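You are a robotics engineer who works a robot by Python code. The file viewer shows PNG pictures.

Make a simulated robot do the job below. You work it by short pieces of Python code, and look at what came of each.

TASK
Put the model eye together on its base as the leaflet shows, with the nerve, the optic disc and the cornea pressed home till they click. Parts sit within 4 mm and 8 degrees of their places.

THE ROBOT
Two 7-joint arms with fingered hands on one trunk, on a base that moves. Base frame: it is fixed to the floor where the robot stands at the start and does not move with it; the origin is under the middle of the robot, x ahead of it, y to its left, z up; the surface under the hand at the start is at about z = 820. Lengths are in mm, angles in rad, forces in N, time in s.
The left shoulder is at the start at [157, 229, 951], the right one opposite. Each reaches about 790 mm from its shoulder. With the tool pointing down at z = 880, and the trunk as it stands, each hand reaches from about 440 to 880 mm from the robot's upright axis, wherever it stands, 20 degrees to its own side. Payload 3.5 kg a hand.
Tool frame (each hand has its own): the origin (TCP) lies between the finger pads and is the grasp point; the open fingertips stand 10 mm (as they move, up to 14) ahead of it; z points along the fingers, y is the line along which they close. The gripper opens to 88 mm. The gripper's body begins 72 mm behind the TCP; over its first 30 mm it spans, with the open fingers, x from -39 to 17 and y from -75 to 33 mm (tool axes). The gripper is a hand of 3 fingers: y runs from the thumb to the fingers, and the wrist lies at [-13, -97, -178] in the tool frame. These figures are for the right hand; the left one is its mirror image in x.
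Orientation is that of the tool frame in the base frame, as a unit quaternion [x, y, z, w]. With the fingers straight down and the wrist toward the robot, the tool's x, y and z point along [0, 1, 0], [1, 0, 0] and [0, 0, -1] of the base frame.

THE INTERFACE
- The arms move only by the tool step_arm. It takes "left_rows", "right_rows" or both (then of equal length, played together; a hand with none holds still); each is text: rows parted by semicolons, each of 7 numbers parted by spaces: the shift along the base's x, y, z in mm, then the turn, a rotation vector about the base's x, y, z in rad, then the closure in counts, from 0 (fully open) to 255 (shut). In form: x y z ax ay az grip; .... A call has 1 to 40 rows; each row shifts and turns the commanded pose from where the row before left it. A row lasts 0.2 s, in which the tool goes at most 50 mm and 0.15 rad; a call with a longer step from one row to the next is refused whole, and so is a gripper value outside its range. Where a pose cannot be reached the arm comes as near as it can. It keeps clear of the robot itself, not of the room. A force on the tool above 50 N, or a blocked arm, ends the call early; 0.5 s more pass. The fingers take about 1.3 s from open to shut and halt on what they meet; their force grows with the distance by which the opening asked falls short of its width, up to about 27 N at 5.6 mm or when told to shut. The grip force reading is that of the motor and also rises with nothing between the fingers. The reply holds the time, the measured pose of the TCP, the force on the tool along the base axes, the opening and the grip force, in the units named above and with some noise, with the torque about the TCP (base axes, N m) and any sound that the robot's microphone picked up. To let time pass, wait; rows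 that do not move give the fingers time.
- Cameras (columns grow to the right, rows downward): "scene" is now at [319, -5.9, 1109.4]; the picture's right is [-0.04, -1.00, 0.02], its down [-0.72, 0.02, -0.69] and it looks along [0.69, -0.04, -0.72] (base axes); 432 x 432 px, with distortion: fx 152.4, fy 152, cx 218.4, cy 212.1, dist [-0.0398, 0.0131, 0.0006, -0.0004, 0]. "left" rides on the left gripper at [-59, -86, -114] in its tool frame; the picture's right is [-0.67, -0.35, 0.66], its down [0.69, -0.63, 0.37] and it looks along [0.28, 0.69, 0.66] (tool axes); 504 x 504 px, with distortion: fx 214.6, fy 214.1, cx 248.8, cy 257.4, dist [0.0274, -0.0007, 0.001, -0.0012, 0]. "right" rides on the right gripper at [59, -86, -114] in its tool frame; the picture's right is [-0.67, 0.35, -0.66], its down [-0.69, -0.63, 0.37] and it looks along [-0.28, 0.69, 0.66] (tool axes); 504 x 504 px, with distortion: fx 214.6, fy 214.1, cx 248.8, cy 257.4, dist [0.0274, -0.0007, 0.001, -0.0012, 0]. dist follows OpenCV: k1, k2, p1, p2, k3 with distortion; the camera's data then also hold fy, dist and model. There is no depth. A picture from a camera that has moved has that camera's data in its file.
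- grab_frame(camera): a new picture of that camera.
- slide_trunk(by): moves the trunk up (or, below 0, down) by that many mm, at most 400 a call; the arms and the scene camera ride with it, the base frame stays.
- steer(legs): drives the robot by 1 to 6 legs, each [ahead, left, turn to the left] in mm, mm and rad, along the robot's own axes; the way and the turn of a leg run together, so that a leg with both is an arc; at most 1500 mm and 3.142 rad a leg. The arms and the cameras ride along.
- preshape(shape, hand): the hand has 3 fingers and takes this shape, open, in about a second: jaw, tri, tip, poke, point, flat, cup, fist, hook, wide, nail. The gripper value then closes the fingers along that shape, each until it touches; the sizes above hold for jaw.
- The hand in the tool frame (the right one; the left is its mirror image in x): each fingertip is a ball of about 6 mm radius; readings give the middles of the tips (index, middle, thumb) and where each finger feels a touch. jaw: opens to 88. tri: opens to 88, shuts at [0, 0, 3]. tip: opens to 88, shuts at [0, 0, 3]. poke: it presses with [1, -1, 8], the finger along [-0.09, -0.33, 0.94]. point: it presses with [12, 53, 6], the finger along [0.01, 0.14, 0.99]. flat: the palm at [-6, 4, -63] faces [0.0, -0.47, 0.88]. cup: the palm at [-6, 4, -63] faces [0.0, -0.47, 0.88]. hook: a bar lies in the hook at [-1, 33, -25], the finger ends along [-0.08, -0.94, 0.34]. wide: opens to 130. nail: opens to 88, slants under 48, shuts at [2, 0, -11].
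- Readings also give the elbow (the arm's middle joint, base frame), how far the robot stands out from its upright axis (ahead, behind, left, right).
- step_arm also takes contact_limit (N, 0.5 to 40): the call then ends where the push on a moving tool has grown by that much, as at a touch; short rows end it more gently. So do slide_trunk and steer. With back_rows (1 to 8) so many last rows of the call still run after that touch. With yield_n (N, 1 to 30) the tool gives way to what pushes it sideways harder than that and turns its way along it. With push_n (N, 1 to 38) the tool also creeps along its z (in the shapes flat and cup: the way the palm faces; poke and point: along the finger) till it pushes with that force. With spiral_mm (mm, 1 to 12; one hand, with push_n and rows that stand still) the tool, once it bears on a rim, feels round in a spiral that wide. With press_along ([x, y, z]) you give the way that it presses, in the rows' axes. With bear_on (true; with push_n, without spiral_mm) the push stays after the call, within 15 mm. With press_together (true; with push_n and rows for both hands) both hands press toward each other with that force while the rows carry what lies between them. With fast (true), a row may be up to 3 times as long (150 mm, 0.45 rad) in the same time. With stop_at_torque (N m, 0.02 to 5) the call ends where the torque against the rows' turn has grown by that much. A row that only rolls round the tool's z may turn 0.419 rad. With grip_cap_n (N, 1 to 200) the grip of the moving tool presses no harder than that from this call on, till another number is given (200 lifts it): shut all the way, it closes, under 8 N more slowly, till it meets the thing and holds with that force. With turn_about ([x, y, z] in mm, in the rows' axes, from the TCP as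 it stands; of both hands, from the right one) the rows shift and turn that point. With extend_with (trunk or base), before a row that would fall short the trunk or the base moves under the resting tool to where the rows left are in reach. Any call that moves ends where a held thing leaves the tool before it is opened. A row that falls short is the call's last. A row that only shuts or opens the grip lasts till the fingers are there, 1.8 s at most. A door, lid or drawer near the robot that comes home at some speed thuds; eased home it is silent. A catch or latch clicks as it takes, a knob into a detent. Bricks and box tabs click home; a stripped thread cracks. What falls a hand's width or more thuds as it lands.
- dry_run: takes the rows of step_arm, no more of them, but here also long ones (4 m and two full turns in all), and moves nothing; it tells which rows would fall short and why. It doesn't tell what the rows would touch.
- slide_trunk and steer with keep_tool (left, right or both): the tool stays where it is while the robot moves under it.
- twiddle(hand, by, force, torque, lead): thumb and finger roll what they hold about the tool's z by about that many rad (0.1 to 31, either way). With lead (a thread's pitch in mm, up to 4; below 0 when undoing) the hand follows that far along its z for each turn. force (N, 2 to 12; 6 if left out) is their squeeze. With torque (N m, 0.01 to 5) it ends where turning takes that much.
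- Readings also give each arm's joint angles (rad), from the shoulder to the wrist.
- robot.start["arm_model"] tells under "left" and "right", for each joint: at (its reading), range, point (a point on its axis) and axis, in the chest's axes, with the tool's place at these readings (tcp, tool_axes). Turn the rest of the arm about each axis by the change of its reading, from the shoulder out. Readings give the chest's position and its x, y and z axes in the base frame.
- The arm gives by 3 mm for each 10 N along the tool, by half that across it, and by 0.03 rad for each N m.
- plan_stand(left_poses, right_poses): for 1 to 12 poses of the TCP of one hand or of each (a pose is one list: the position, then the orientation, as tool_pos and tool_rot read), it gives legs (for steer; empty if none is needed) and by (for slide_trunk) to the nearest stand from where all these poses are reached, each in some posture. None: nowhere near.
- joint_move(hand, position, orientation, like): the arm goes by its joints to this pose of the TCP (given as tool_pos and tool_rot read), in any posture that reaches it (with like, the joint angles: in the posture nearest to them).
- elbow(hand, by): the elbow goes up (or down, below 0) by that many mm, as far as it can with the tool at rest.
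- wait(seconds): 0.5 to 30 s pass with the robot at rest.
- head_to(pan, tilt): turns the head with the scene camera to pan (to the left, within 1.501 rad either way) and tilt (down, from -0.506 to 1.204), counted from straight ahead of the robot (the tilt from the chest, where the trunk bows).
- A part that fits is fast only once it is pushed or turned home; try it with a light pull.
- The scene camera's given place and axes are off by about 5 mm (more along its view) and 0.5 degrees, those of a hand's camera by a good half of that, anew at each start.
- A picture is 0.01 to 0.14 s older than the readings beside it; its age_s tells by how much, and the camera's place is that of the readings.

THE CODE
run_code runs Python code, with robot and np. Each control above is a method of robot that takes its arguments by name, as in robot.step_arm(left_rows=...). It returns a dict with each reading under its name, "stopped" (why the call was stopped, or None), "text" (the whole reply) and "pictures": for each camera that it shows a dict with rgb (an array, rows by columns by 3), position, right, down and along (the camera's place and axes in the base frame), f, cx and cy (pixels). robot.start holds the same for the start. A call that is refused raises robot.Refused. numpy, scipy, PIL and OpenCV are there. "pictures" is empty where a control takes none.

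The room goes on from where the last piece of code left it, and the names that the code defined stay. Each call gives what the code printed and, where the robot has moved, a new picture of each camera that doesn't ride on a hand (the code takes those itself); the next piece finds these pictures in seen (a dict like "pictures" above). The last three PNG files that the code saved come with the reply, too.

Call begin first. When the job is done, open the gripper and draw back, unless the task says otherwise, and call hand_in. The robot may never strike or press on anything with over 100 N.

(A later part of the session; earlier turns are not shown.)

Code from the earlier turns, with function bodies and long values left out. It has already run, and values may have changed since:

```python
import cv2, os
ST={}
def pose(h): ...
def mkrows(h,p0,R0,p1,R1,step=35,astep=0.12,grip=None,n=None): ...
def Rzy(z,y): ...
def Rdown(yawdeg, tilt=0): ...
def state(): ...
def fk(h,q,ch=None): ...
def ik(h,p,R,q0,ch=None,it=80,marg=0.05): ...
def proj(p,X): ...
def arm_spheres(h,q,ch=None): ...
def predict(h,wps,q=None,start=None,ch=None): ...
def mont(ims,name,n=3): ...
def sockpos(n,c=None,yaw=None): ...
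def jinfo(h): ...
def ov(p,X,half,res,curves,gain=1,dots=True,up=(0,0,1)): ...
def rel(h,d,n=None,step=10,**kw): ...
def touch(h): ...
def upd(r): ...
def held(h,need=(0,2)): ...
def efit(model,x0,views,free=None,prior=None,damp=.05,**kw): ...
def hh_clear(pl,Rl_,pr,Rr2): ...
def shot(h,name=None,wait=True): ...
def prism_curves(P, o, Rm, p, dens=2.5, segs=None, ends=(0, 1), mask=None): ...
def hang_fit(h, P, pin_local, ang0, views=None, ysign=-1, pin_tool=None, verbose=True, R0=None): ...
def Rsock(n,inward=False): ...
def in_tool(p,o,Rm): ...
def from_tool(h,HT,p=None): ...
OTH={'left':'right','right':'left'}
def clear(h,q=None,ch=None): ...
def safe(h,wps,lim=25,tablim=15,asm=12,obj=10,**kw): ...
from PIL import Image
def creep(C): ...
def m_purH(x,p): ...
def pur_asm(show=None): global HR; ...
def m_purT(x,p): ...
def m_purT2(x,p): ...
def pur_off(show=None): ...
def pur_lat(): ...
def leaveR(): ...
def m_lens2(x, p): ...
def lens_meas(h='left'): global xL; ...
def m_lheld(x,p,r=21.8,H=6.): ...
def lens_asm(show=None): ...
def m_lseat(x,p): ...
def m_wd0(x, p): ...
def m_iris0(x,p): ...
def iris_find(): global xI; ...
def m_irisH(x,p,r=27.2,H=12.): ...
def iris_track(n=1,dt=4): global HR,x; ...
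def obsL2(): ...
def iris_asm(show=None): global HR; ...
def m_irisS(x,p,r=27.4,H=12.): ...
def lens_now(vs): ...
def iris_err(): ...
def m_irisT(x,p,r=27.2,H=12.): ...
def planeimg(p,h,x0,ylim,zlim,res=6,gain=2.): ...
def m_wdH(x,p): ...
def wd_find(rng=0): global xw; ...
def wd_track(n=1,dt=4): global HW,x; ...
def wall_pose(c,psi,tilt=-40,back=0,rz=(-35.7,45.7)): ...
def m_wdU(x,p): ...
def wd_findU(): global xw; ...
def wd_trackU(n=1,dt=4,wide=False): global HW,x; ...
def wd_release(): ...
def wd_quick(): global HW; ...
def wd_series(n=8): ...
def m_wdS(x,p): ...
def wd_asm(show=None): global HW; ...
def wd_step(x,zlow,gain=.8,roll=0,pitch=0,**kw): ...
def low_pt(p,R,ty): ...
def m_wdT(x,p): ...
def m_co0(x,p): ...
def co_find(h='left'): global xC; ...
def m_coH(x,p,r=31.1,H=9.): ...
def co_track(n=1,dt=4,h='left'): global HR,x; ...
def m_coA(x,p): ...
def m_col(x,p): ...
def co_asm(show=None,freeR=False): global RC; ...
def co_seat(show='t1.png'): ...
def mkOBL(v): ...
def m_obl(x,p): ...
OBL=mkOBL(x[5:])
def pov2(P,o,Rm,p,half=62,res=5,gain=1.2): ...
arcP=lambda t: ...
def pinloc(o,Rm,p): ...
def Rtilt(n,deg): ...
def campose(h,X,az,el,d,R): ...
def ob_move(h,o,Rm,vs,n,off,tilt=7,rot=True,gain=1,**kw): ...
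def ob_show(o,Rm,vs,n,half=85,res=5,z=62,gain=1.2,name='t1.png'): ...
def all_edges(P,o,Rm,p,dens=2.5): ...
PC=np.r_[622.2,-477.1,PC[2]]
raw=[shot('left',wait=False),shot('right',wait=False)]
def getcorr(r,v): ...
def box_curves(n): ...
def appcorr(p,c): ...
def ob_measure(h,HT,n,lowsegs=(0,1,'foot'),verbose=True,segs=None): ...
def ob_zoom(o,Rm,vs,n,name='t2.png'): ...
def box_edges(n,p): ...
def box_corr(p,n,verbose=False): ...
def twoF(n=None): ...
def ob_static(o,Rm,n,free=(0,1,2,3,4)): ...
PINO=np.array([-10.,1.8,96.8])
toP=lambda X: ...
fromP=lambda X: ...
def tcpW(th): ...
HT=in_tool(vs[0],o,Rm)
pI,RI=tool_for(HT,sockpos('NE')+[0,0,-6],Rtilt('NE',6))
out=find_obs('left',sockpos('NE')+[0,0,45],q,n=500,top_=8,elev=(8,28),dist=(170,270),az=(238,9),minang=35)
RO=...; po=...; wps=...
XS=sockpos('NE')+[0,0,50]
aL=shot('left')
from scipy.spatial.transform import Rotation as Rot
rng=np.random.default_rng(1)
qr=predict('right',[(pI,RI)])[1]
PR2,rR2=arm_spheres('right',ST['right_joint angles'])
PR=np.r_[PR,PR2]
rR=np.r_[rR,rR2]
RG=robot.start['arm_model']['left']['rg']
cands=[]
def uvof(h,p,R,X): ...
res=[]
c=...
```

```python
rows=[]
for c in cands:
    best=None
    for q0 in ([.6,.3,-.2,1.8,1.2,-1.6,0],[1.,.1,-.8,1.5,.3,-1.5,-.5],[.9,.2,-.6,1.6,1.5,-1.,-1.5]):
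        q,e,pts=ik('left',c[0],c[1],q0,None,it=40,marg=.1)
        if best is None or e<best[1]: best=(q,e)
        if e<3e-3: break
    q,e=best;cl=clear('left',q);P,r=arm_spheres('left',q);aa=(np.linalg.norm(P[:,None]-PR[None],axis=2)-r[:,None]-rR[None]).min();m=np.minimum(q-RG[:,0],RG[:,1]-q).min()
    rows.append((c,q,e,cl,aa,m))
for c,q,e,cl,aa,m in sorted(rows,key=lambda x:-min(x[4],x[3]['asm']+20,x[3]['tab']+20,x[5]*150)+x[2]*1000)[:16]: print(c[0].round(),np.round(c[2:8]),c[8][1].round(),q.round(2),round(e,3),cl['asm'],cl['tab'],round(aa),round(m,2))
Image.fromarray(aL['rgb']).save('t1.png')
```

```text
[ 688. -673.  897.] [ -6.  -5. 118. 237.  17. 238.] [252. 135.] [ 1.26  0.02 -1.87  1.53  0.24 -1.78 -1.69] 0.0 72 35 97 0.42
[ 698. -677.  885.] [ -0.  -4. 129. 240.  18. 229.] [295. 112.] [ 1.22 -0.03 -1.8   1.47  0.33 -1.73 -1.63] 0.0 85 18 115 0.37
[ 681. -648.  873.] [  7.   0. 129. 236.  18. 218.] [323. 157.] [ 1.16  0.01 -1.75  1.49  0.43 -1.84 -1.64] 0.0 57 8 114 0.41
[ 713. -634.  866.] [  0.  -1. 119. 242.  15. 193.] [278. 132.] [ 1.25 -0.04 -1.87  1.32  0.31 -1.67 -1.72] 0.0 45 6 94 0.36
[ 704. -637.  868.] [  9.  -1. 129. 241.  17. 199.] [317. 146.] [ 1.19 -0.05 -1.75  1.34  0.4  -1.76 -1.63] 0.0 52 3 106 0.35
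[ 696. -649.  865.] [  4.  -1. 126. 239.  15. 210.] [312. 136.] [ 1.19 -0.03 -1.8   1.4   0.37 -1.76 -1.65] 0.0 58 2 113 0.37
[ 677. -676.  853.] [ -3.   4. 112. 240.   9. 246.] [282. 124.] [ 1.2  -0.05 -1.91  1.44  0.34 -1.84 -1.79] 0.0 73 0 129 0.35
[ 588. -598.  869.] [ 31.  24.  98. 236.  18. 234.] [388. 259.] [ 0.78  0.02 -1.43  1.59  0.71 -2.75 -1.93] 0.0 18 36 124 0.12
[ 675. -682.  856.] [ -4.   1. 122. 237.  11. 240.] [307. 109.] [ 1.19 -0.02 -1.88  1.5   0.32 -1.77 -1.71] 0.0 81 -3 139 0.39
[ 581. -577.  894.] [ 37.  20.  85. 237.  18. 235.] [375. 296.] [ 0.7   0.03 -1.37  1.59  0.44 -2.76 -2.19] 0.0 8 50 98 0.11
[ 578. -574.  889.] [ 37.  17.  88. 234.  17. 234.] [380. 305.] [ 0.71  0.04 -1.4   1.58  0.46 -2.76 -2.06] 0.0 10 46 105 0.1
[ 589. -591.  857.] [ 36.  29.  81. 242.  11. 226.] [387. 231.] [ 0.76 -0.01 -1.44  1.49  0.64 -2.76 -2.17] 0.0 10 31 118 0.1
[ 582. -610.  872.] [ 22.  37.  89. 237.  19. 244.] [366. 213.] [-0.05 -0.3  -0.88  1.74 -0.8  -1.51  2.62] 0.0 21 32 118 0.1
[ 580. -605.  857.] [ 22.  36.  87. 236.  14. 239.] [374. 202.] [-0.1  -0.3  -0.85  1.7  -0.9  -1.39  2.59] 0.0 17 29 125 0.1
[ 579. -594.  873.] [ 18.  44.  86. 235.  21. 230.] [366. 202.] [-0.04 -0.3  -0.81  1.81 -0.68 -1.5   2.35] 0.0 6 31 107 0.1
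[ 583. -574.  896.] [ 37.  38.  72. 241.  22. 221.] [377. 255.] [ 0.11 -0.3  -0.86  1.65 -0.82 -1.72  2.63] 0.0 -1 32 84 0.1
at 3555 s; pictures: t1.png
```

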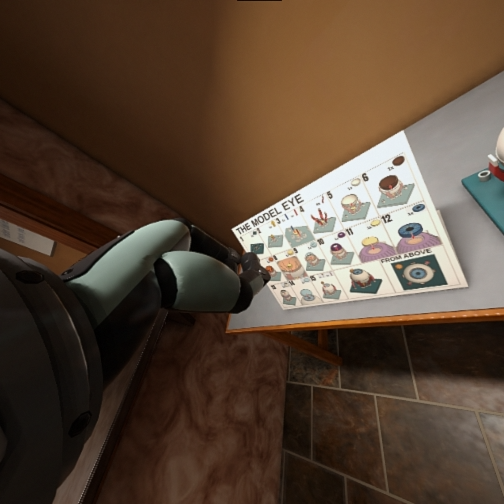

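```python
def Rhdr(hd,dn,rl):
    z=np.array([np.cos(np.radians(hd))*np.cos(np.radians(dn)),np.sin(np.radians(hd))*np.cos(np.radians(dn)),-np.sin(np.radians(dn))]);return Rzy(z,[0,0,1])*Rot.from_euler('z',-rl,degrees=True)
RO=Rhdr(-4,-5,118);po,uv=campose('left',XS,238,18,232,RO);print(po,uv)
def aa_path(h,wps):
    p,R=pose(h);q=np.array(ST[h+'_joint angles']);PO,rO=arm_spheres(OTH[h],ST[OTH[h]+'_joint angles']);m=1e9
    for p1,R1 in wps:
        for row in mkrows(h,p,R,p1,R1,50,.2):
            p=p+np.array(row[:3]);R=Rot.from_rotvec(row[3:6])*R;q,e,_=ik(h,p,R,q,None,it=15,marg=.01);P,r=arm_spheres(h,q);m=min(m,(np.linalg.norm(P[:,None]-PO[None],axis=2)-r[:,None]-rO[None]).min())
    return round(m)
W=[[(np.array([400,-330,1200.]),Rhdr(40,20,30)),(np.array([540,-500,1130.]),Rhdr(20,5,90)),(np.array([620,-660,1020.]),RO),(po,RO)],
   [(np.array([400,-330,1200.]),Rhdr(45,10,60)),(np.array([500,-520,1100.]),Rhdr(15,0,110)),(np.array([580,-670,980.]),RO),(po,RO)]]
for wps in W:
    w,q=predict('left',wps);print(w,q.round(2),aa_path('left',wps),fk('left',q)[2][3])
```

```text
[ 694.063 -664.823  897.131] [253. 141.]
{'leaf': 131, 'wall': 232, 'tab': 25, 'counter': 671, 'asm': 25, 'obj': 342, 'err': 0.013} [-0.02 -0.39 -0.73  1.48 -1.05 -0.52  2.99] 76 [ 221.856 -779.618  919.074]
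{'leaf': 143, 'wall': 232, 'tab': 25, 'counter': 665, 'asm': 33, 'obj': 349, 'err': 0.026} [-0.02 -0.39 -0.73  1.48 -1.05 -0.52  2.99] 109 [ 221.856 -779.618  919.074]
at 3555 s; pictures: none, as the robot has not moved
```

```python
qF,e,_=ik('left',po,RO,[1.26,0.02,-1.87,1.53,0.24,-1.78,-1.69],None,it=40,marg=.1);print(qF.round(2),e,fk('left',qF)[2][3],clear('left',qF))
q0=np.array(ST['left_joint angles']);PO,rO=arm_spheres('right',ST['right_joint angles'])
for pm,Rm_ in (([600,-620,1080],Rhdr(5,0,115)),([560,-520,1150],Rhdr(20,0,110))):
    qm,e,_=ik('left',np.array(pm,float),Rm_,qF,None,it=60,marg=.1);print('mid',qm.round(2),e)
    for s in np.linspace(0,1,6):
        q=q0+(qm-q0)*s;P,r=arm_spheres('left',q);c=clear('left',q);print('  ',fk('left',q)[0].round(),fk('left',q)[2][3].round(),c['leaf'],c['asm'],c['tab'],round((np.linalg.norm(P[:,None]-PO[None],axis=2)-r[:,None]-rO[None]).min()))
    w,q=predict('left',[(np.array([620,-680,980.]),RO),(po,RO)],q=qm,start=(np.array(pm,float),Rm_));print(w,q.round(2))
```

```text
[ 1.25  0.   -1.85  1.5   0.26 -1.79 -1.69] 1.0549226510053581e-05 [ 364.958 -535.271 1052.598] {'leaf': 206, 'wall': 231, 'tab': 35, 'counter': 888, 'asm': 67, 'obj': 415}
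mid [ 1.14  0.27 -1.33  2.24  0.76 -2.55 -1.92] 5.4553243747254996e-05
   [ 257. -276. 1239.] [  15. -404. 1150.] 316 395 271 360
   [ 318. -260. 1152.] [  71. -393. 1113.] 204 289 234 359
   [ 399. -280. 1103.] [ 134. -395. 1085.] 112 177 206 290
   [ 493. -348. 1087.] [ 198. -410. 1066.] 45 79 187 193
   [ 572. -468. 1085.] [ 259. -437. 1055.] 99 16 177 107
   [ 600. -620. 1080.] [ 311. -473. 1052.] 204 44 174 83
{'leaf': 199, 'wall': 231, 'tab': 35, 'counter': 823, 'asm': 38, 'obj': 404, 'err': 0.0} [ 1.29 -0.01 -1.89  1.49  0.31 -1.81 -1.64]
mid [ 0.96  0.28 -0.93  2.32  0.73 -2.76 -2.25] 0.0006709293277536393
   [ 257. -276. 1239.] [  15. -404. 1150.] 316 395 271 360
   [ 296. -250. 1161.] [  64. -397. 1109.] 226 312 230 360
   [ 359. -255. 1125.] [ 118. -401. 1074.] 154 227 195 338
   [ 442. -303. 1121.] [ 174. -416. 1046.] 101 155 167 264
   [ 519. -398. 1133.] [ 229. -443. 1026.] 75 100 148 199
   [ 560. -520. 1150.] [ 279. -480. 1014.] 144 110 136 147
{'leaf': 162, 'wall': 231, 'tab': 35, 'counter': 819, 'asm': 19, 'obj': 356, 'err': 0.0} [ 1.19  0.02 -1.8   1.5   0.19 -1.76 -1.76]
at 3555 s; pictures: none, as the robot has not moved
```

```python
back=[(np.array([660,-700,1000.]),RO),(np.array([620,-660,1110.]),Rhdr(3,-12,115)),(np.array([560,-480,1220.]),Rhdr(30,-20,110)),(np.array([440,-300,1250.]),Rhdr(55,-20,105))]
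q=qF;st=(po,RO)
for w_ in back:
    w,q=predict('left',[w_],q=q,start=st);st=w_;P,r=arm_spheres('left',q);print(w,q.round(2),fk('left',q)[2][3].round(),round((np.linalg.norm(P[:,None]-PO[None],axis=2)-r[:,None]-rO[None]).min()))
qm=q
for s in np.linspace(0,1,6):
    q=q0+(qm-q0)*s;c=clear('left',q);print('  ',fk('left',q)[0].round(),fk('left',q)[2][3].round(),c['leaf'],c['asm'],c['tab'])
```

```text
{'leaf': 201, 'wall': 241, 'tab': 70, 'counter': 871, 'asm': 76, 'obj': 413, 'err': 0.0} [ 1.25  0.07 -1.62  1.88  0.44 -2.14 -1.82] [ 359. -519. 1060.] 106
{'leaf': 199, 'wall': 277, 'tab': 169, 'counter': 850, 'asm': 79, 'obj': 412, 'err': 0.0} [ 1.18  0.15 -1.38  2.15  0.52 -2.48 -1.89] [ 339. -500. 1054.] 93
{'leaf': 151, 'wall': 320, 'tab': 172, 'counter': 789, 'asm': 93, 'obj': 367, 'err': 0.0} [ 1.14  0.39 -0.99  2.2   0.57 -2.73 -2.  ] [ 288. -445. 1070.] 191
{'leaf': 149, 'wall': 410, 'tab': 192, 'counter': 696, 'asm': 160, 'obj': 362, 'err': 0.0} [ 1.06  0.82 -0.76  2.14  0.63 -2.69 -2.05] [ 172. -389. 1107.] 250
   [ 257. -276. 1239.] [  15. -404. 1150.] 316 395 271
   [ 263. -231. 1199.] [  44. -395. 1136.] 273 366 258
   [ 282. -205. 1196.] [  75. -389. 1125.] 248 333 247
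   [ 325. -206. 1216.] [ 107. -386. 1117.] 231 296 238
   [ 384. -240. 1238.] [ 139. -386. 1111.] 210 232 232
   [ 440. -300. 1250.] [ 172. -389. 1107.] 185 181 228
at 3555 s; pictures: none, as the robot has not moved
```

```python
r=upd(robot.joint_move(hand='left',position=[float(x) for x in back[-1][0]],orientation=[float(x) for x in back[-1][1].as_quat()],like=[float(x) for x in qm]));print(r['stopped']);jinfo('left');jinfo('right')
wps=back[-2::-1]+[(po,RO)];print(predict('left',wps),aa_path('left',wps))
for w_ in wps: safe('left',[w_],step=20,astep=.08);jinfo('left')
held('right');jinfo('right')
state();raw=[shot('left',wait=False),shot('right',wait=False)]
Image.fromarray(np.hstack([cv2.resize(p['rgb'],(760,760),interpolation=cv2.INTER_CUBIC) for p in raw])).save('t2.png')
```

```text
Traceback (most recent call last):
  File "code458", line 1, in <module>
    r=upd(robot.joint_move(hand='left',position=[float(x) for x in back[-1][0]],orientation=[float(x) for x in back[-1][1].as_quat()],like=[float(x) for x in qm]));print(r['stopped']);jinfo('left');jinfo('right')
          ~~~~~~~~~~~~~~~~^^^^^^^^^^^^^^^^^^^^^^^^^^^^^^^^^^^^^^^^^^^^^^^^^^^^^^^^^^^^^^^^^^^^^^^^^^^^^^^^^^^^^^^^^^^^^^^^^^^^^^^^^^^^^^^^^^^^^^^^^^^^^^^^^^^^^^^^
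Refused: it found no way there; nothing moved
at 3555 s; pictures: scene
```

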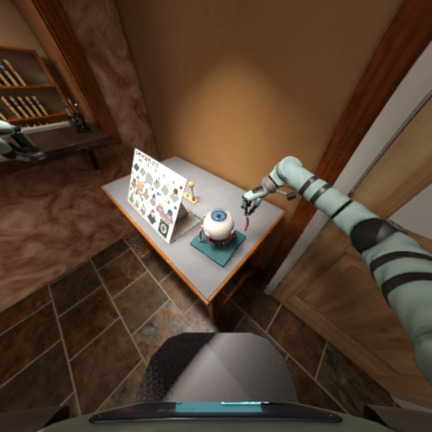

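```python
for s in np.linspace(0,1,9)[1:]:
    f=fk('left',q0+(qm-q0)*s);safe('left',[(f[0],Rot.from_matrix(f[1]))],step=25,astep=.1);jinfo('left')
print(qm)
```

```text
left pos [260.7, -247.0, 1208.7] q [0.771, 1.134, 0.293, 1.958, 1.988, -2.428, 0.745] elb [41.2, -396.8, 1133.1] {'leaf': 290, 'wall': 658, 'tab': 253, 'counter': 639, 'asm': 379, 'obj': 444}
left pos [266.0, -222.3, 1194.6] q [0.806, 1.152, 0.11, 1.976, 1.796, -2.393, 0.325] elb [46.9, -396.3, 1139.4] {'leaf': 271, 'wall': 646, 'tab': 258, 'counter': 618, 'asm': 361, 'obj': 423}
left pos [277.4, -205.5, 1191.8] q [0.834, 1.07, -0.01, 2.014, 1.587, -2.457, -0.082] elb [70.1, -391.2, 1124.0] {'leaf': 254, 'wall': 633, 'tab': 244, 'counter': 606, 'asm': 339, 'obj': 405}
left pos [302.7, -200.6, 1205.6] q [0.902, 1.049, -0.19, 2.035, 1.424, -2.499, -0.456] elb [88.2, -386.6, 1126.6] {'leaf': 242, 'wall': 622, 'tab': 248, 'counter': 603, 'asm': 320, 'obj': 394}
left pos [332.6, -211.0, 1217.1] q [0.967, 1.059, -0.393, 2.079, 1.293, -2.539, -0.782] elb [98.2, -383.1, 1138.1] {'leaf': 234, 'wall': 595, 'tab': 257, 'counter': 610, 'asm': 291, 'obj': 387}
left pos [371.4, -227.9, 1234.7] q [1.077, 1.066, -0.632, 2.103, 1.173, -2.59, -1.086] elb [114.3, -378.4, 1154.1] {'leaf': 223, 'wall': 556, 'tab': 275, 'counter': 625, 'asm': 250, 'obj': 383}
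left pos [405.7, -260.5, 1242.2] q [1.164, 1.033, -0.827, 2.143, 1.133, -2.768, -1.325] elb [132.8, -376.0, 1161.6] {'leaf': 202, 'wall': 524, 'tab': 283, 'counter': 656, 'asm': 214, 'obj': 387}
left pos [442.4, -300.4, 1250.6] q [1.141, 0.888, -0.859, 2.159, 0.906, -2.894, -1.772] elb [169.8, -381.9, 1132.0] {'leaf': 187, 'wall': 494, 'tab': 253, 'counter': 699, 'asm': 182, 'obj': 390}
[ 1.061  0.822 -0.765  2.137  0.634 -2.687 -2.051]
at 3568 s; pictures: scene
```

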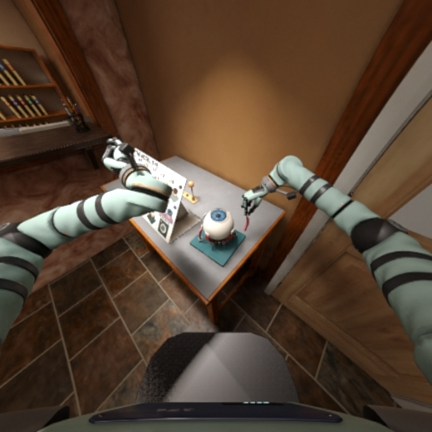

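```python
upd(robot.elbow(hand='left',by=-30));jinfo('left')
wps=[(np.array([560,-470,1200.]),Rhdr(28,-20,110)),(np.array([620,-660,1100.]),Rhdr(0,-14,115)),(np.array([660,-700,1000.]),RO),(po,RO)];print(predict('left',wps),aa_path('left',wps))
for w_ in wps: safe('left',[w_],step=20,astep=.08);jinfo('left')
held('right');jinfo('right')
state();raw=[shot('left',wait=False),shot('right',wait=False)]
Image.fromarray(np.hstack([cv2.resize(p['rgb'],(760,760),interpolation=cv2.INTER_CUBIC) for p in raw])).save('t2.png')
```

```text
left pos [442.6, -300.0, 1250.8] q [1.054, 0.812, -0.745, 2.154, 0.628, -2.704, -2.059] elb [176.2, -390.7, 1104.7] {'leaf': 188, 'wall': 494, 'tab': 224, 'counter': 699, 'asm': 182, 'obj': 391}
({'leaf': 130, 'wall': 231, 'tab': 35, 'counter': 726, 'asm': 67, 'obj': 346, 'err': 0.0}, array([ 1.253,  0.005, -1.853,  1.506,  0.27 , -1.802, -1.684])) 89
left pos [560.6, -472.9, 1198.6] q [1.054, 0.421, -0.983, 2.232, 0.37, -2.529, -2.159] elb [269.5, -445.4, 1049.7] {'leaf': 134, 'wall': 383, 'tab': 171, 'counter': 787, 'asm': 140, 'obj': 351}
left pos [619.7, -658.8, 1099.1] q [1.087, 0.183, -1.386, 2.164, 0.269, -2.274, -2.056] elb [321.3, -497.4, 1030.1] {'leaf': 202, 'wall': 308, 'tab': 152, 'counter': 847, 'asm': 85, 'obj': 422}
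left pos [660.3, -704.1, 1000.8] q [1.091, 0.07, -1.536, 1.899, 0.279, -2.073, -2.023] elb [336.1, -525.8, 1024.5] {'leaf': 206, 'wall': 265, 'tab': 136, 'counter': 878, 'asm': 101, 'obj': 427}
left pos [694.1, -661.9, 898.1] q [1.122, 0.054, -1.742, 1.531, 0.101, -1.737, -1.84] elb [340.9, -527.8, 1026.5] {'leaf': 205, 'wall': 234, 'tab': 38, 'counter': 881, 'asm': 66, 'obj': 414}
   open 0.0 gf 5.4 F [0.4, -0.1, -0.9] tips [[2.5, 4.0, 4.4], [-6.4, -1.3, -48.1], [0.6, -8.4, 3.4]] touch [[1.4, -0.1, 2.4], None, [0.4, -4.5, 2.9]]
right pos [716.4, -534.0, 983.2] q [1.18, 0.712, -0.817, 1.162, 2.463, -1.677, -0.564] elb [766.5, -859.3, 1123.0] {'leaf': 192, 'wall': 67, 'tab': 182, 'counter': 948, 'asm': -12, 'obj': 304}
at 3579 s; pictures: scene, t2.png
```

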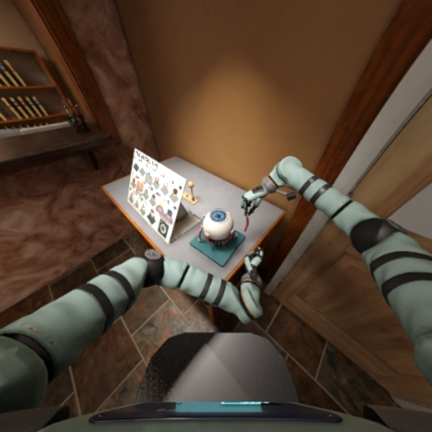

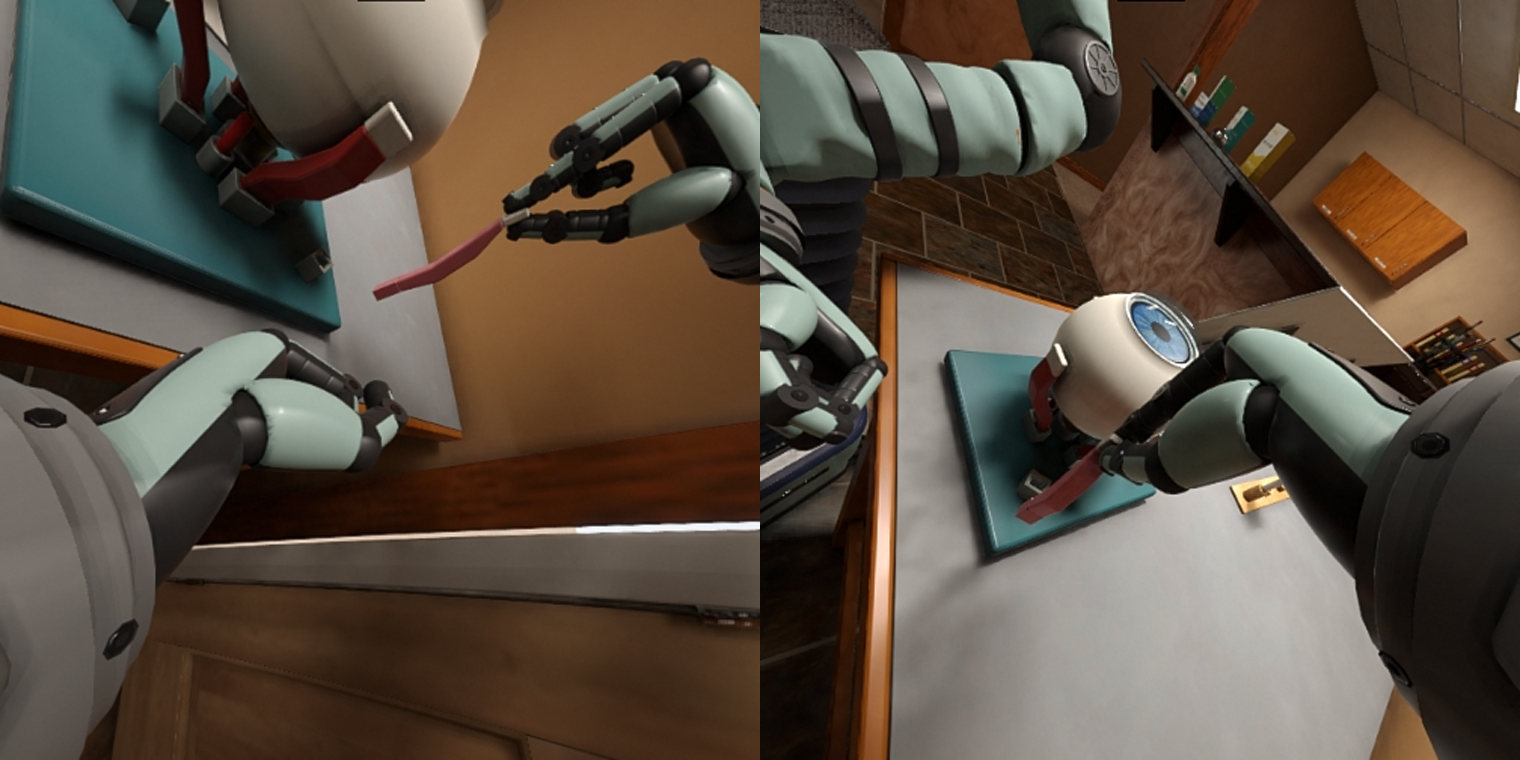

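```python
CORR=[np.zeros(6),np.zeros(6)]
def unpink(p,E):
    f=p['rgb'].astype(np.float32);pink=cv2.dilate(((f[...,0]-f[...,1])>.22*f[...,0]+4).astype(np.uint8),cv2.getStructuringElement(cv2.MORPH_ELLIPSE,(5,5)));out=[]
    for pts,k,sg in E:
        uv=np.clip(np.round(proj(p,pts)).astype(int),0,503);ok=pink[uv[:,1],uv[:,0]]==0
        if ok.sum()>=3: out.append((pts[ok],k,sg))
    return out
ES={id(p):unpink(p,box_edges('NE',p)) for p in raw}
x=efit(lambda x,p:[(pts+np.r_[x[:2],0],k,sg) for pts,k,sg in ES[id(p)]],[0,0],raw,wins=(4,2.5,1.5),gmin=1.5)
PC=PC+np.r_[x,0];print(PC)
vs=[box_corr(p,'NE',True) for p in raw]
o,Rm=from_tool('right',HT,vs[1]);o,Rm,_=hang_fit('right',OBL,PINO,0,views=vs,R0=Rm);HT=in_tool(vs[1],o,Rm)
print(Rsock('NE').T@(o-sockpos('NE')),np.degrees(Rot.from_matrix(Rsock('NE').T@Rm).as_rotvec()))
mont([ov(p,sockpos('NE')+Rsock('NE')@[14,0,10],36,11,prism_curves(OBL,o,Rm,p)[0]+all_edges(OBL,o,Rm,p)+p['_E'],gain=2.4) for p in vs],'t2.png',2)
ob_show(o,Rm,vs,'NE',half=95,res=4.5,gain=1.6)
```

```text
fit [ 1.11 -1.98] n 157 med 0.45 sd [0.1  0.11]
[ 622.929 -479.652  855.47 ]
fit [0.2  1.22] n 88 med 0.19 sd [0.08 0.11]
fit [-0.33  0.74] n 68 med 0.11 sd [0.1  0.11]
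score 25.1 foot dir in tool: about y -6.4, toward y -4.6 pinch local [-11.347   2.74   97.398] foot [ 718.523 -540.743  881.537]
[37.731 -1.936 23.917] [-0.522  4.641  2.198]
at 3579 s; pictures: t2.png, t1.png
```

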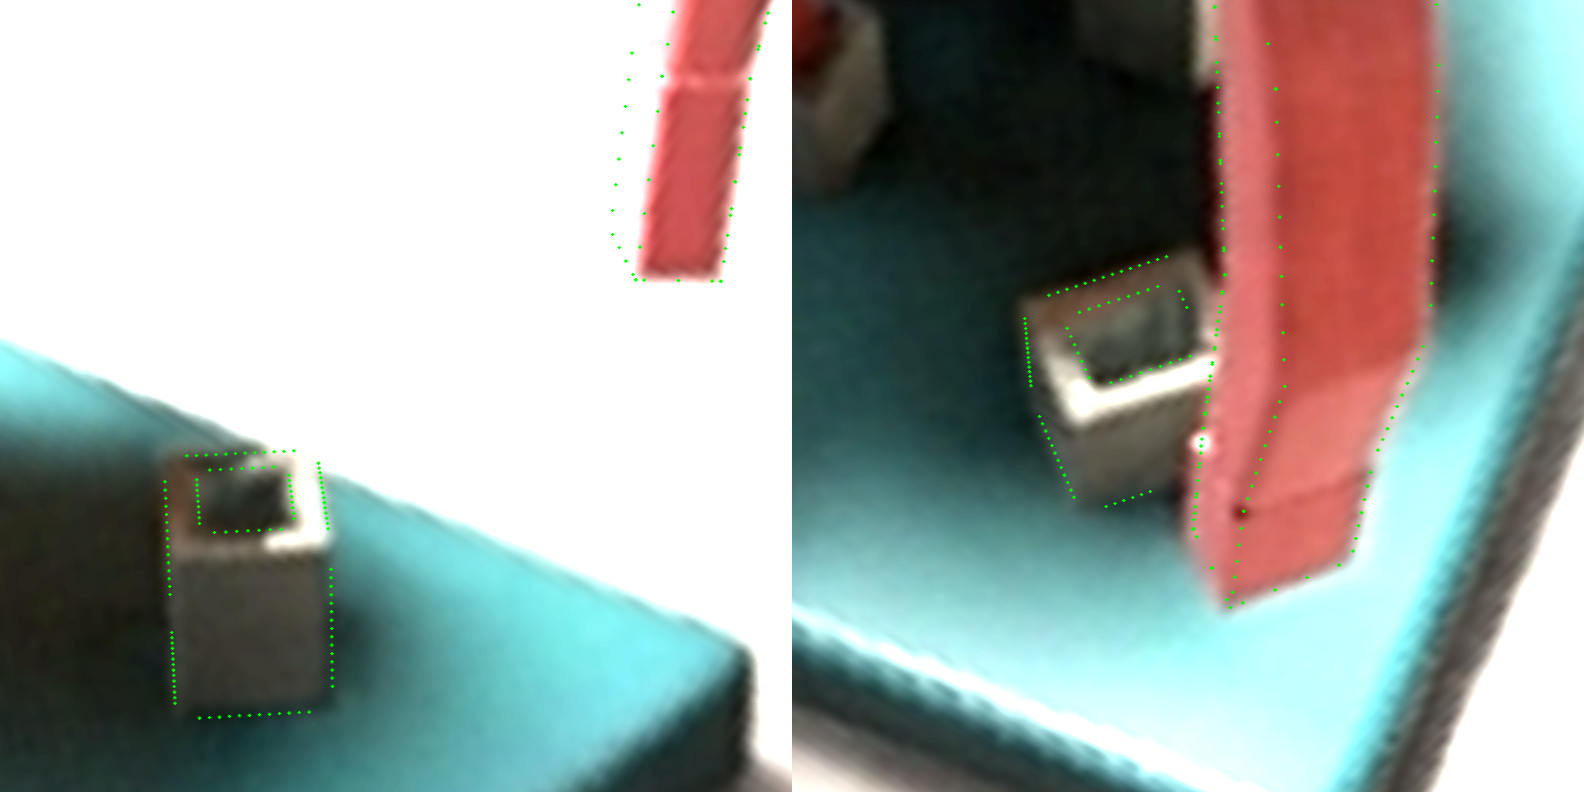

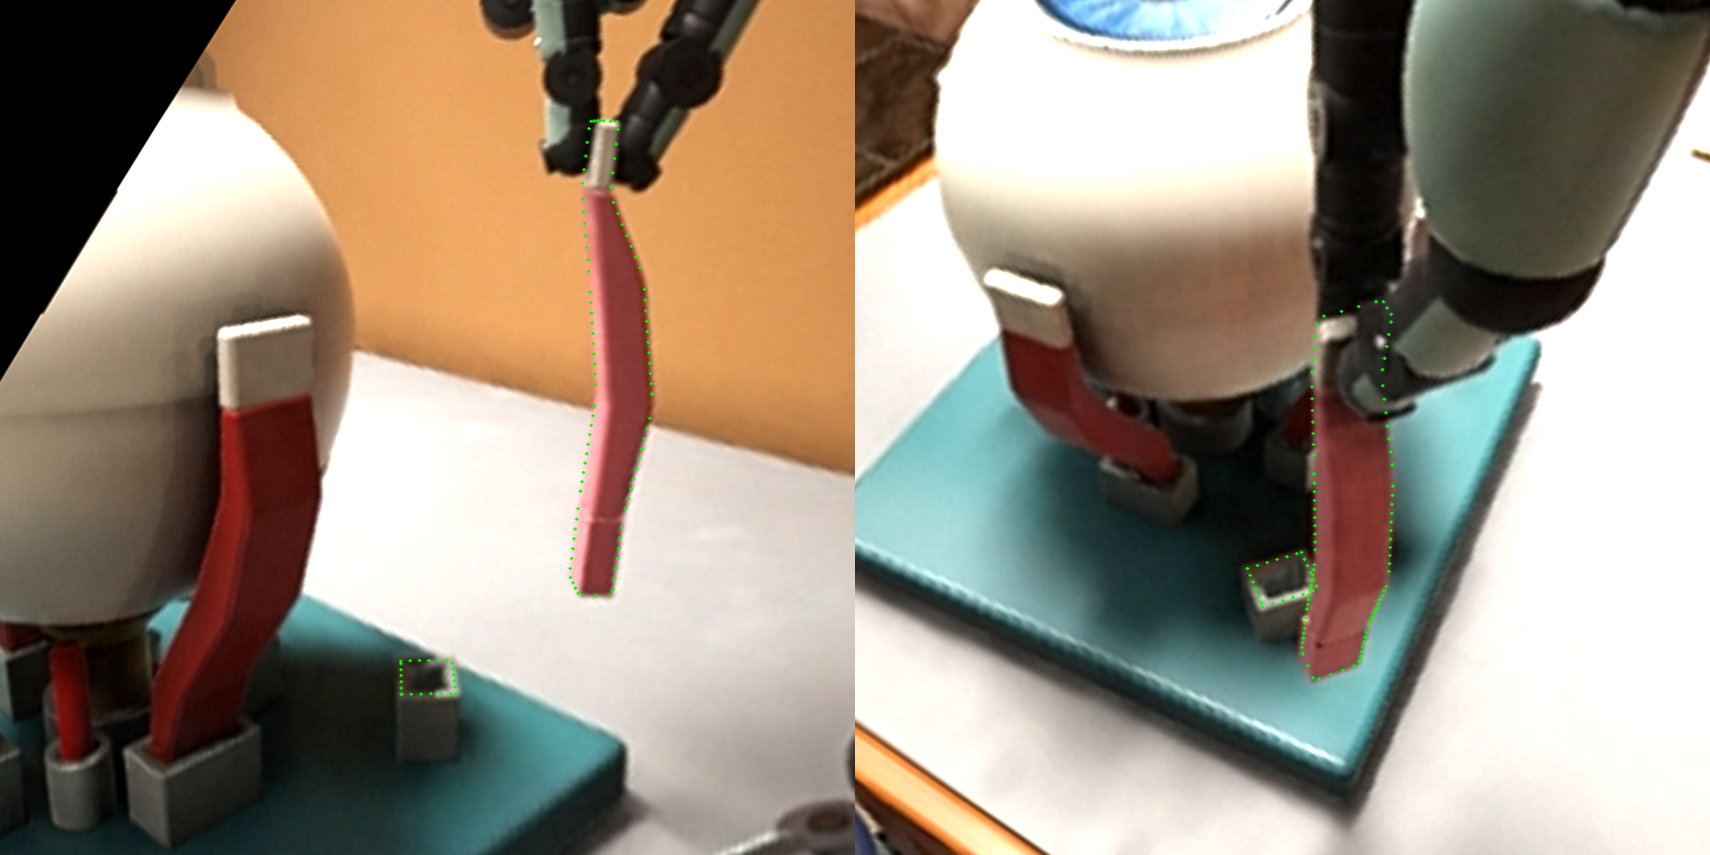

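```python
CORR=[np.r_[v['position']-r_['position'],0,0,0] for v,r_ in zip(vs,raw)]
Rm=Rm@Rot.from_euler('z',-3,degrees=True).as_matrix();HT=in_tool(vs[1],o,Rm)
def ob_zoom(o,Rm,vs,n,name='t2.png',gain=1.8): mont([ov(p,sockpos(n)+[0,0,6],26,14,prism_curves(OBL,o,Rm,p)[0]+all_edges(OBL,o,Rm,p)+p['_E'],gain=gain) for p in vs],name,2)
ob_move('right',o,Rm,vs,'NE',[12,0,9],tilt=7.5,contact_limit=2,step=3);touch('right');upd(robot.wait(seconds=1))
o,Rm,vs,HT=ob_measure('right',HT,'NE');ob_show(o,Rm,vs,'NE',gain=1.5);ob_zoom(o,Rm,vs,'NE')
```

```text
open 0.0 gf 4.2 F [0.1, 0.2, -0.5] tips [[2.5, 4.0, 4.4], [-6.4, -1.3, -48.1], [0.6, -8.4, 3.4]] touch [[0.9, -0.2, 3.1], None, [1.1, -3.8, 3.0]]
foot (r,t,z) [10.38  0.6  10.33] whole diff [-0.  -0.  -0.1] rot (r,t,z) [0.1 7.6 0.1] pin [-10.7   2.7  96. ]
at 3584 s; pictures: scene, t1.png, t2.png
```

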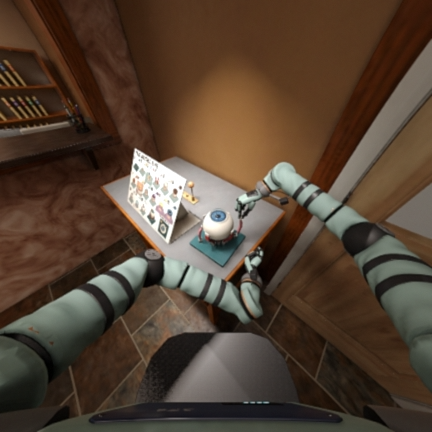

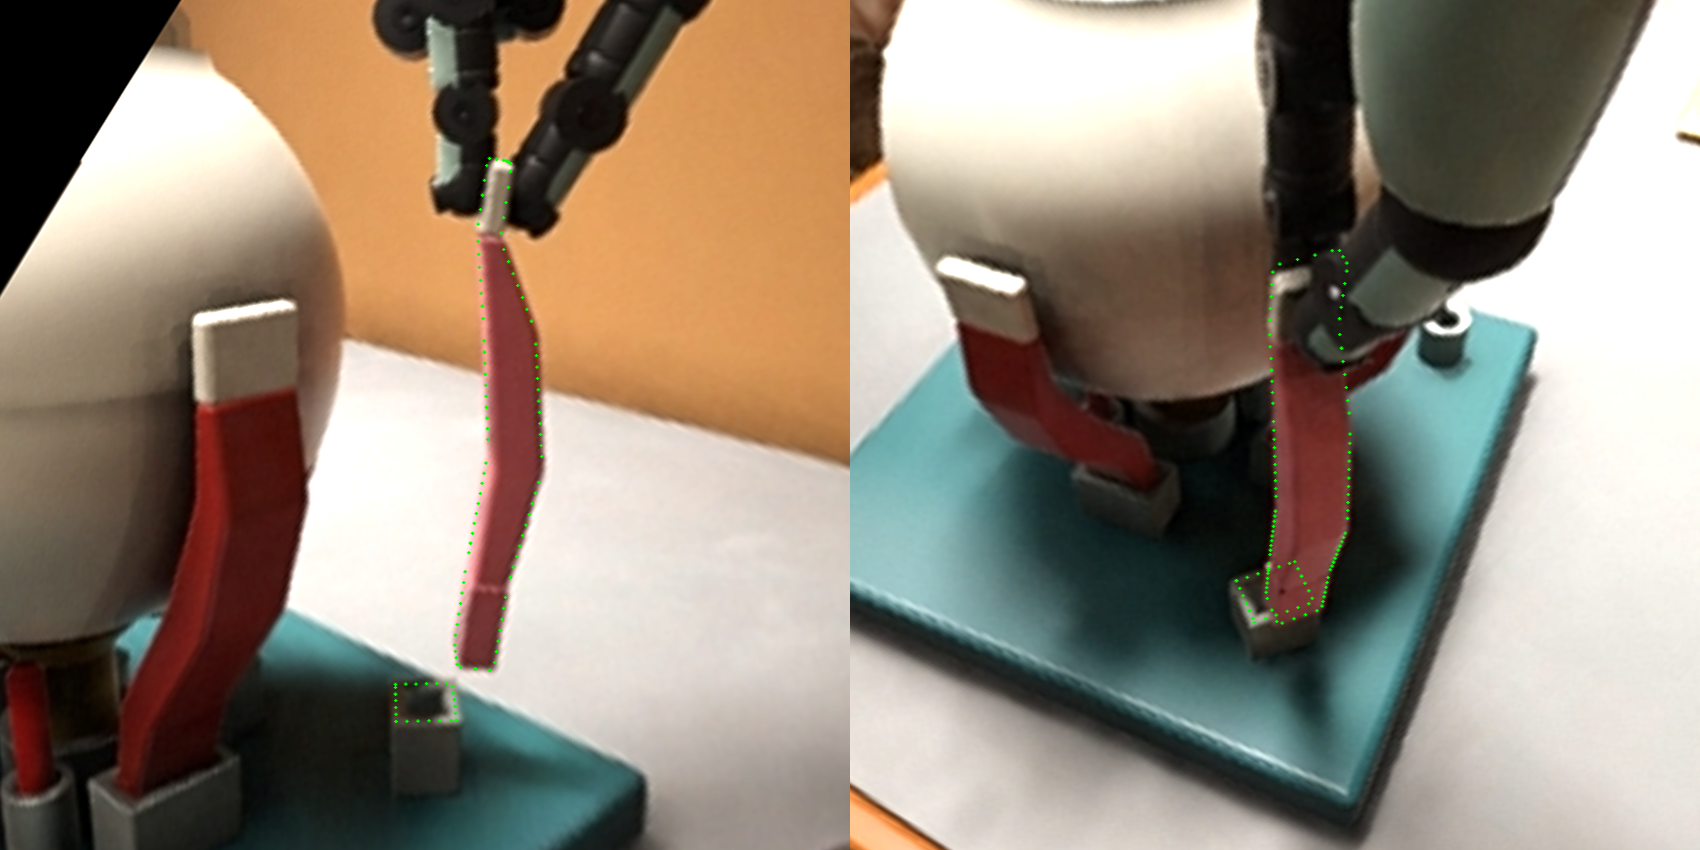

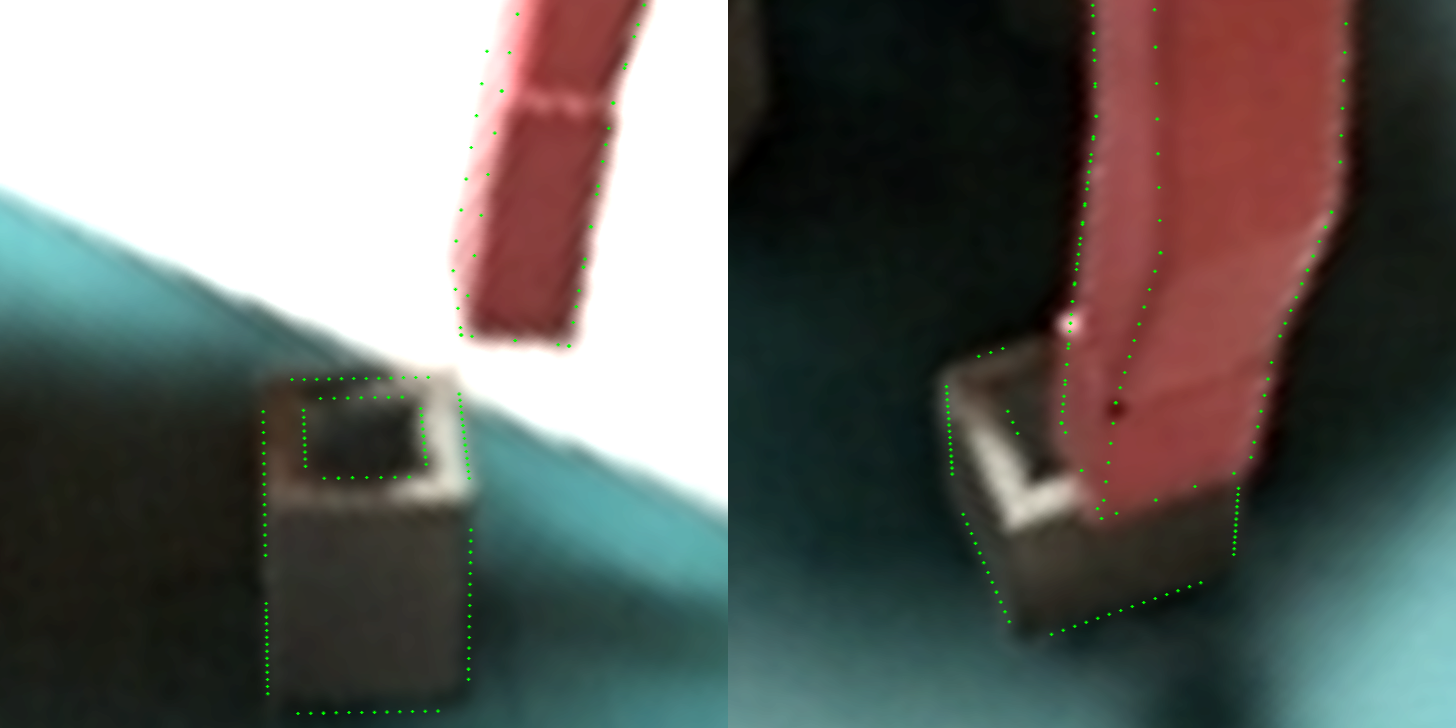

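```python
ob_move('right',o,Rm,vs,'NE',[0.8,0,5],rot=False,contact_limit=2,step=2);touch('right')
o,Rm,vs,HT=ob_measure('right',HT,'NE')
for i in range(5):
    e=Rsock('NE').T@(o-sockpos('NE'))
    if abs(e[0])<.5 and abs(e[1])<.5 and e[2]<4.5: break
    ob_move('right',o,Rm,vs,'NE',[0,0,3.5],rot=False,gain=.85,contact_limit=2,step=1.5)
    o,Rm,vs,HT=ob_measure('right',HT,'NE')
touch('right');ob_show(o,Rm,vs,'NE',gain=1.5);ob_zoom(o,Rm,vs,'NE',gain=2.2)
```

```text
open 0.0 gf 5.2 F [-0.7, 0.2, -0.3] tips [[2.5, 4.0, 4.4], [-6.4, -1.3, -48.1], [0.6, -8.4, 3.4]] touch [[1.2, -0.2, 3.3], None, [1.4, -3.5, 3.5]]
foot (r,t,z) [ 1.47 -0.04  4.67] whole diff [-0.1  0.  -0.3] rot (r,t,z) [0.2 7.5 0.1] pin [-9.9  3.  95.1]
foot (r,t,z) [-0.25  0.24  3.75] whole diff [-0.1  0.1 -0.5] rot (r,t,z) [0.1 7.3 0. ] pin [-11.3   1.6  95.8]
   open 0.0 gf 5.1 F [0.4, -0.6, -0.4] tips [[2.5, 4.0, 4.4], [-6.4, -1.3, -48.1], [0.6, -8.4, 3.4]] touch [[0.9, -0.8, 3.1], None, [0.6, -4.9, 3.5]]
at 3587 s; pictures: scene, t1.png, t2.png
```

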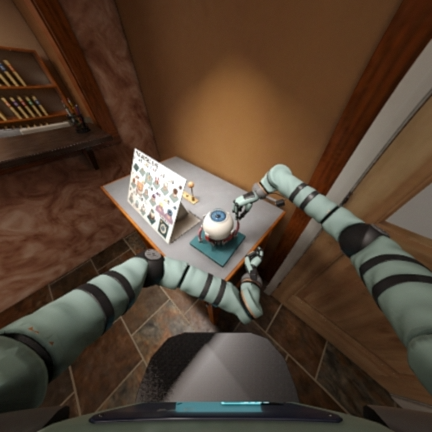

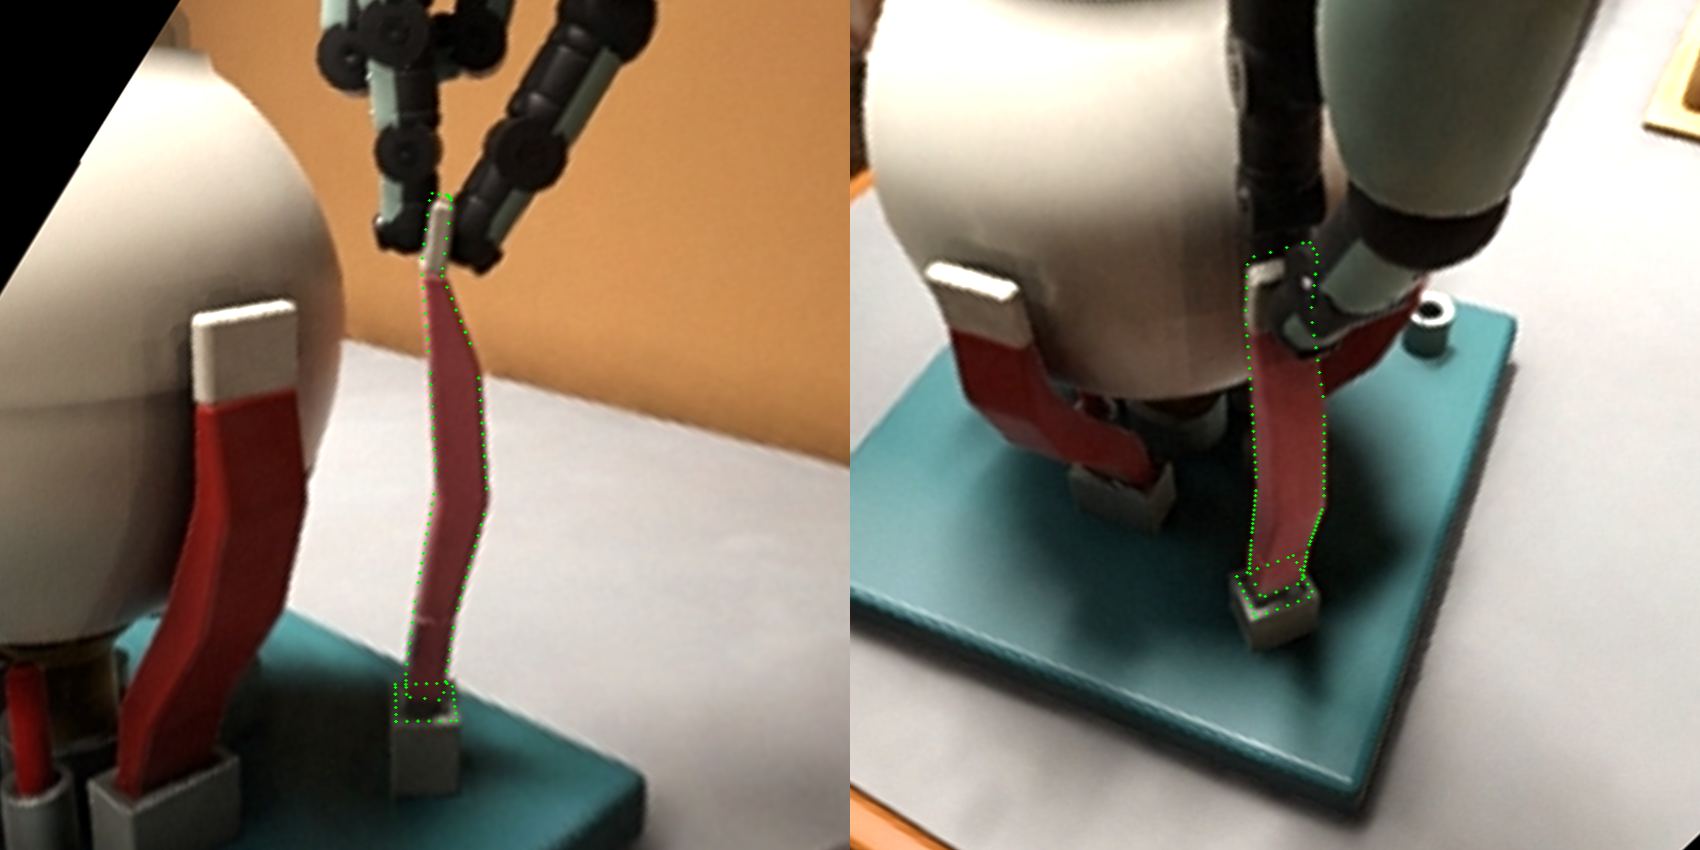

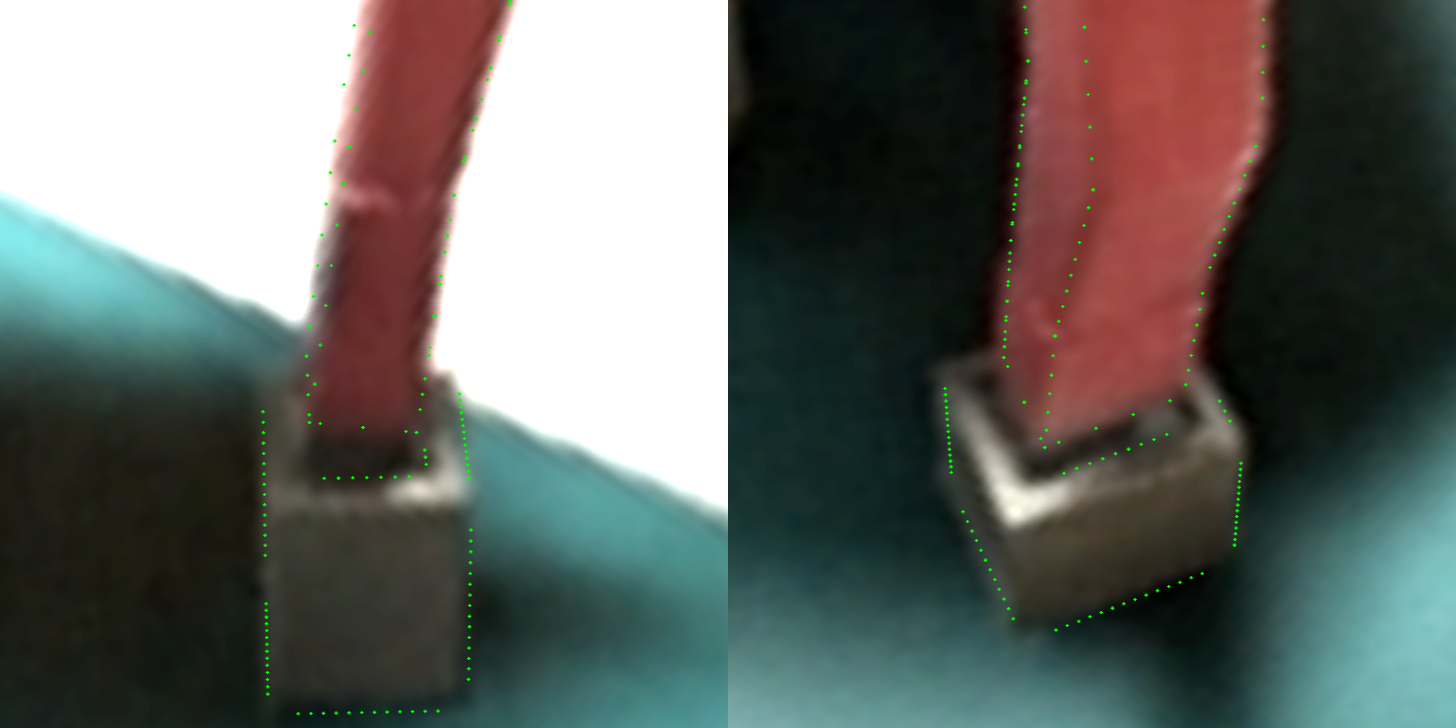

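```python
r=rel('right',Rsock('NE')@[0,-.1,-8],step=1,contact_limit=2);touch('right')
o,Rm,vs,HT=ob_measure('right',HT,'NE',lowsegs=(1,2),segs=(1,2,3,4,'tip'));ob_show(o,Rm,vs,'NE',gain=1.5);ob_zoom(o,Rm,vs,'NE',gain=2.2)
```

```text
open 0.0 gf 5.0 F [-0.4, -0.2, 0.0] tips [[2.5, 4.0, 4.4], [-6.4, -1.3, -48.1], [0.6, -8.4, 3.4]] touch [[1.3, 1.3, 2.3], None, [1.3, -4.9, 3.7]]
foot (r,t,z) [-0.36  0.09 -4.2 ] whole diff [-0.1 -0.  -0.6] rot (r,t,z) [ 0.3  7.5 -0.1] pin [-10.5   4.6  96.8]
at 3590 s; pictures: scene, t1.png, t2.png
```

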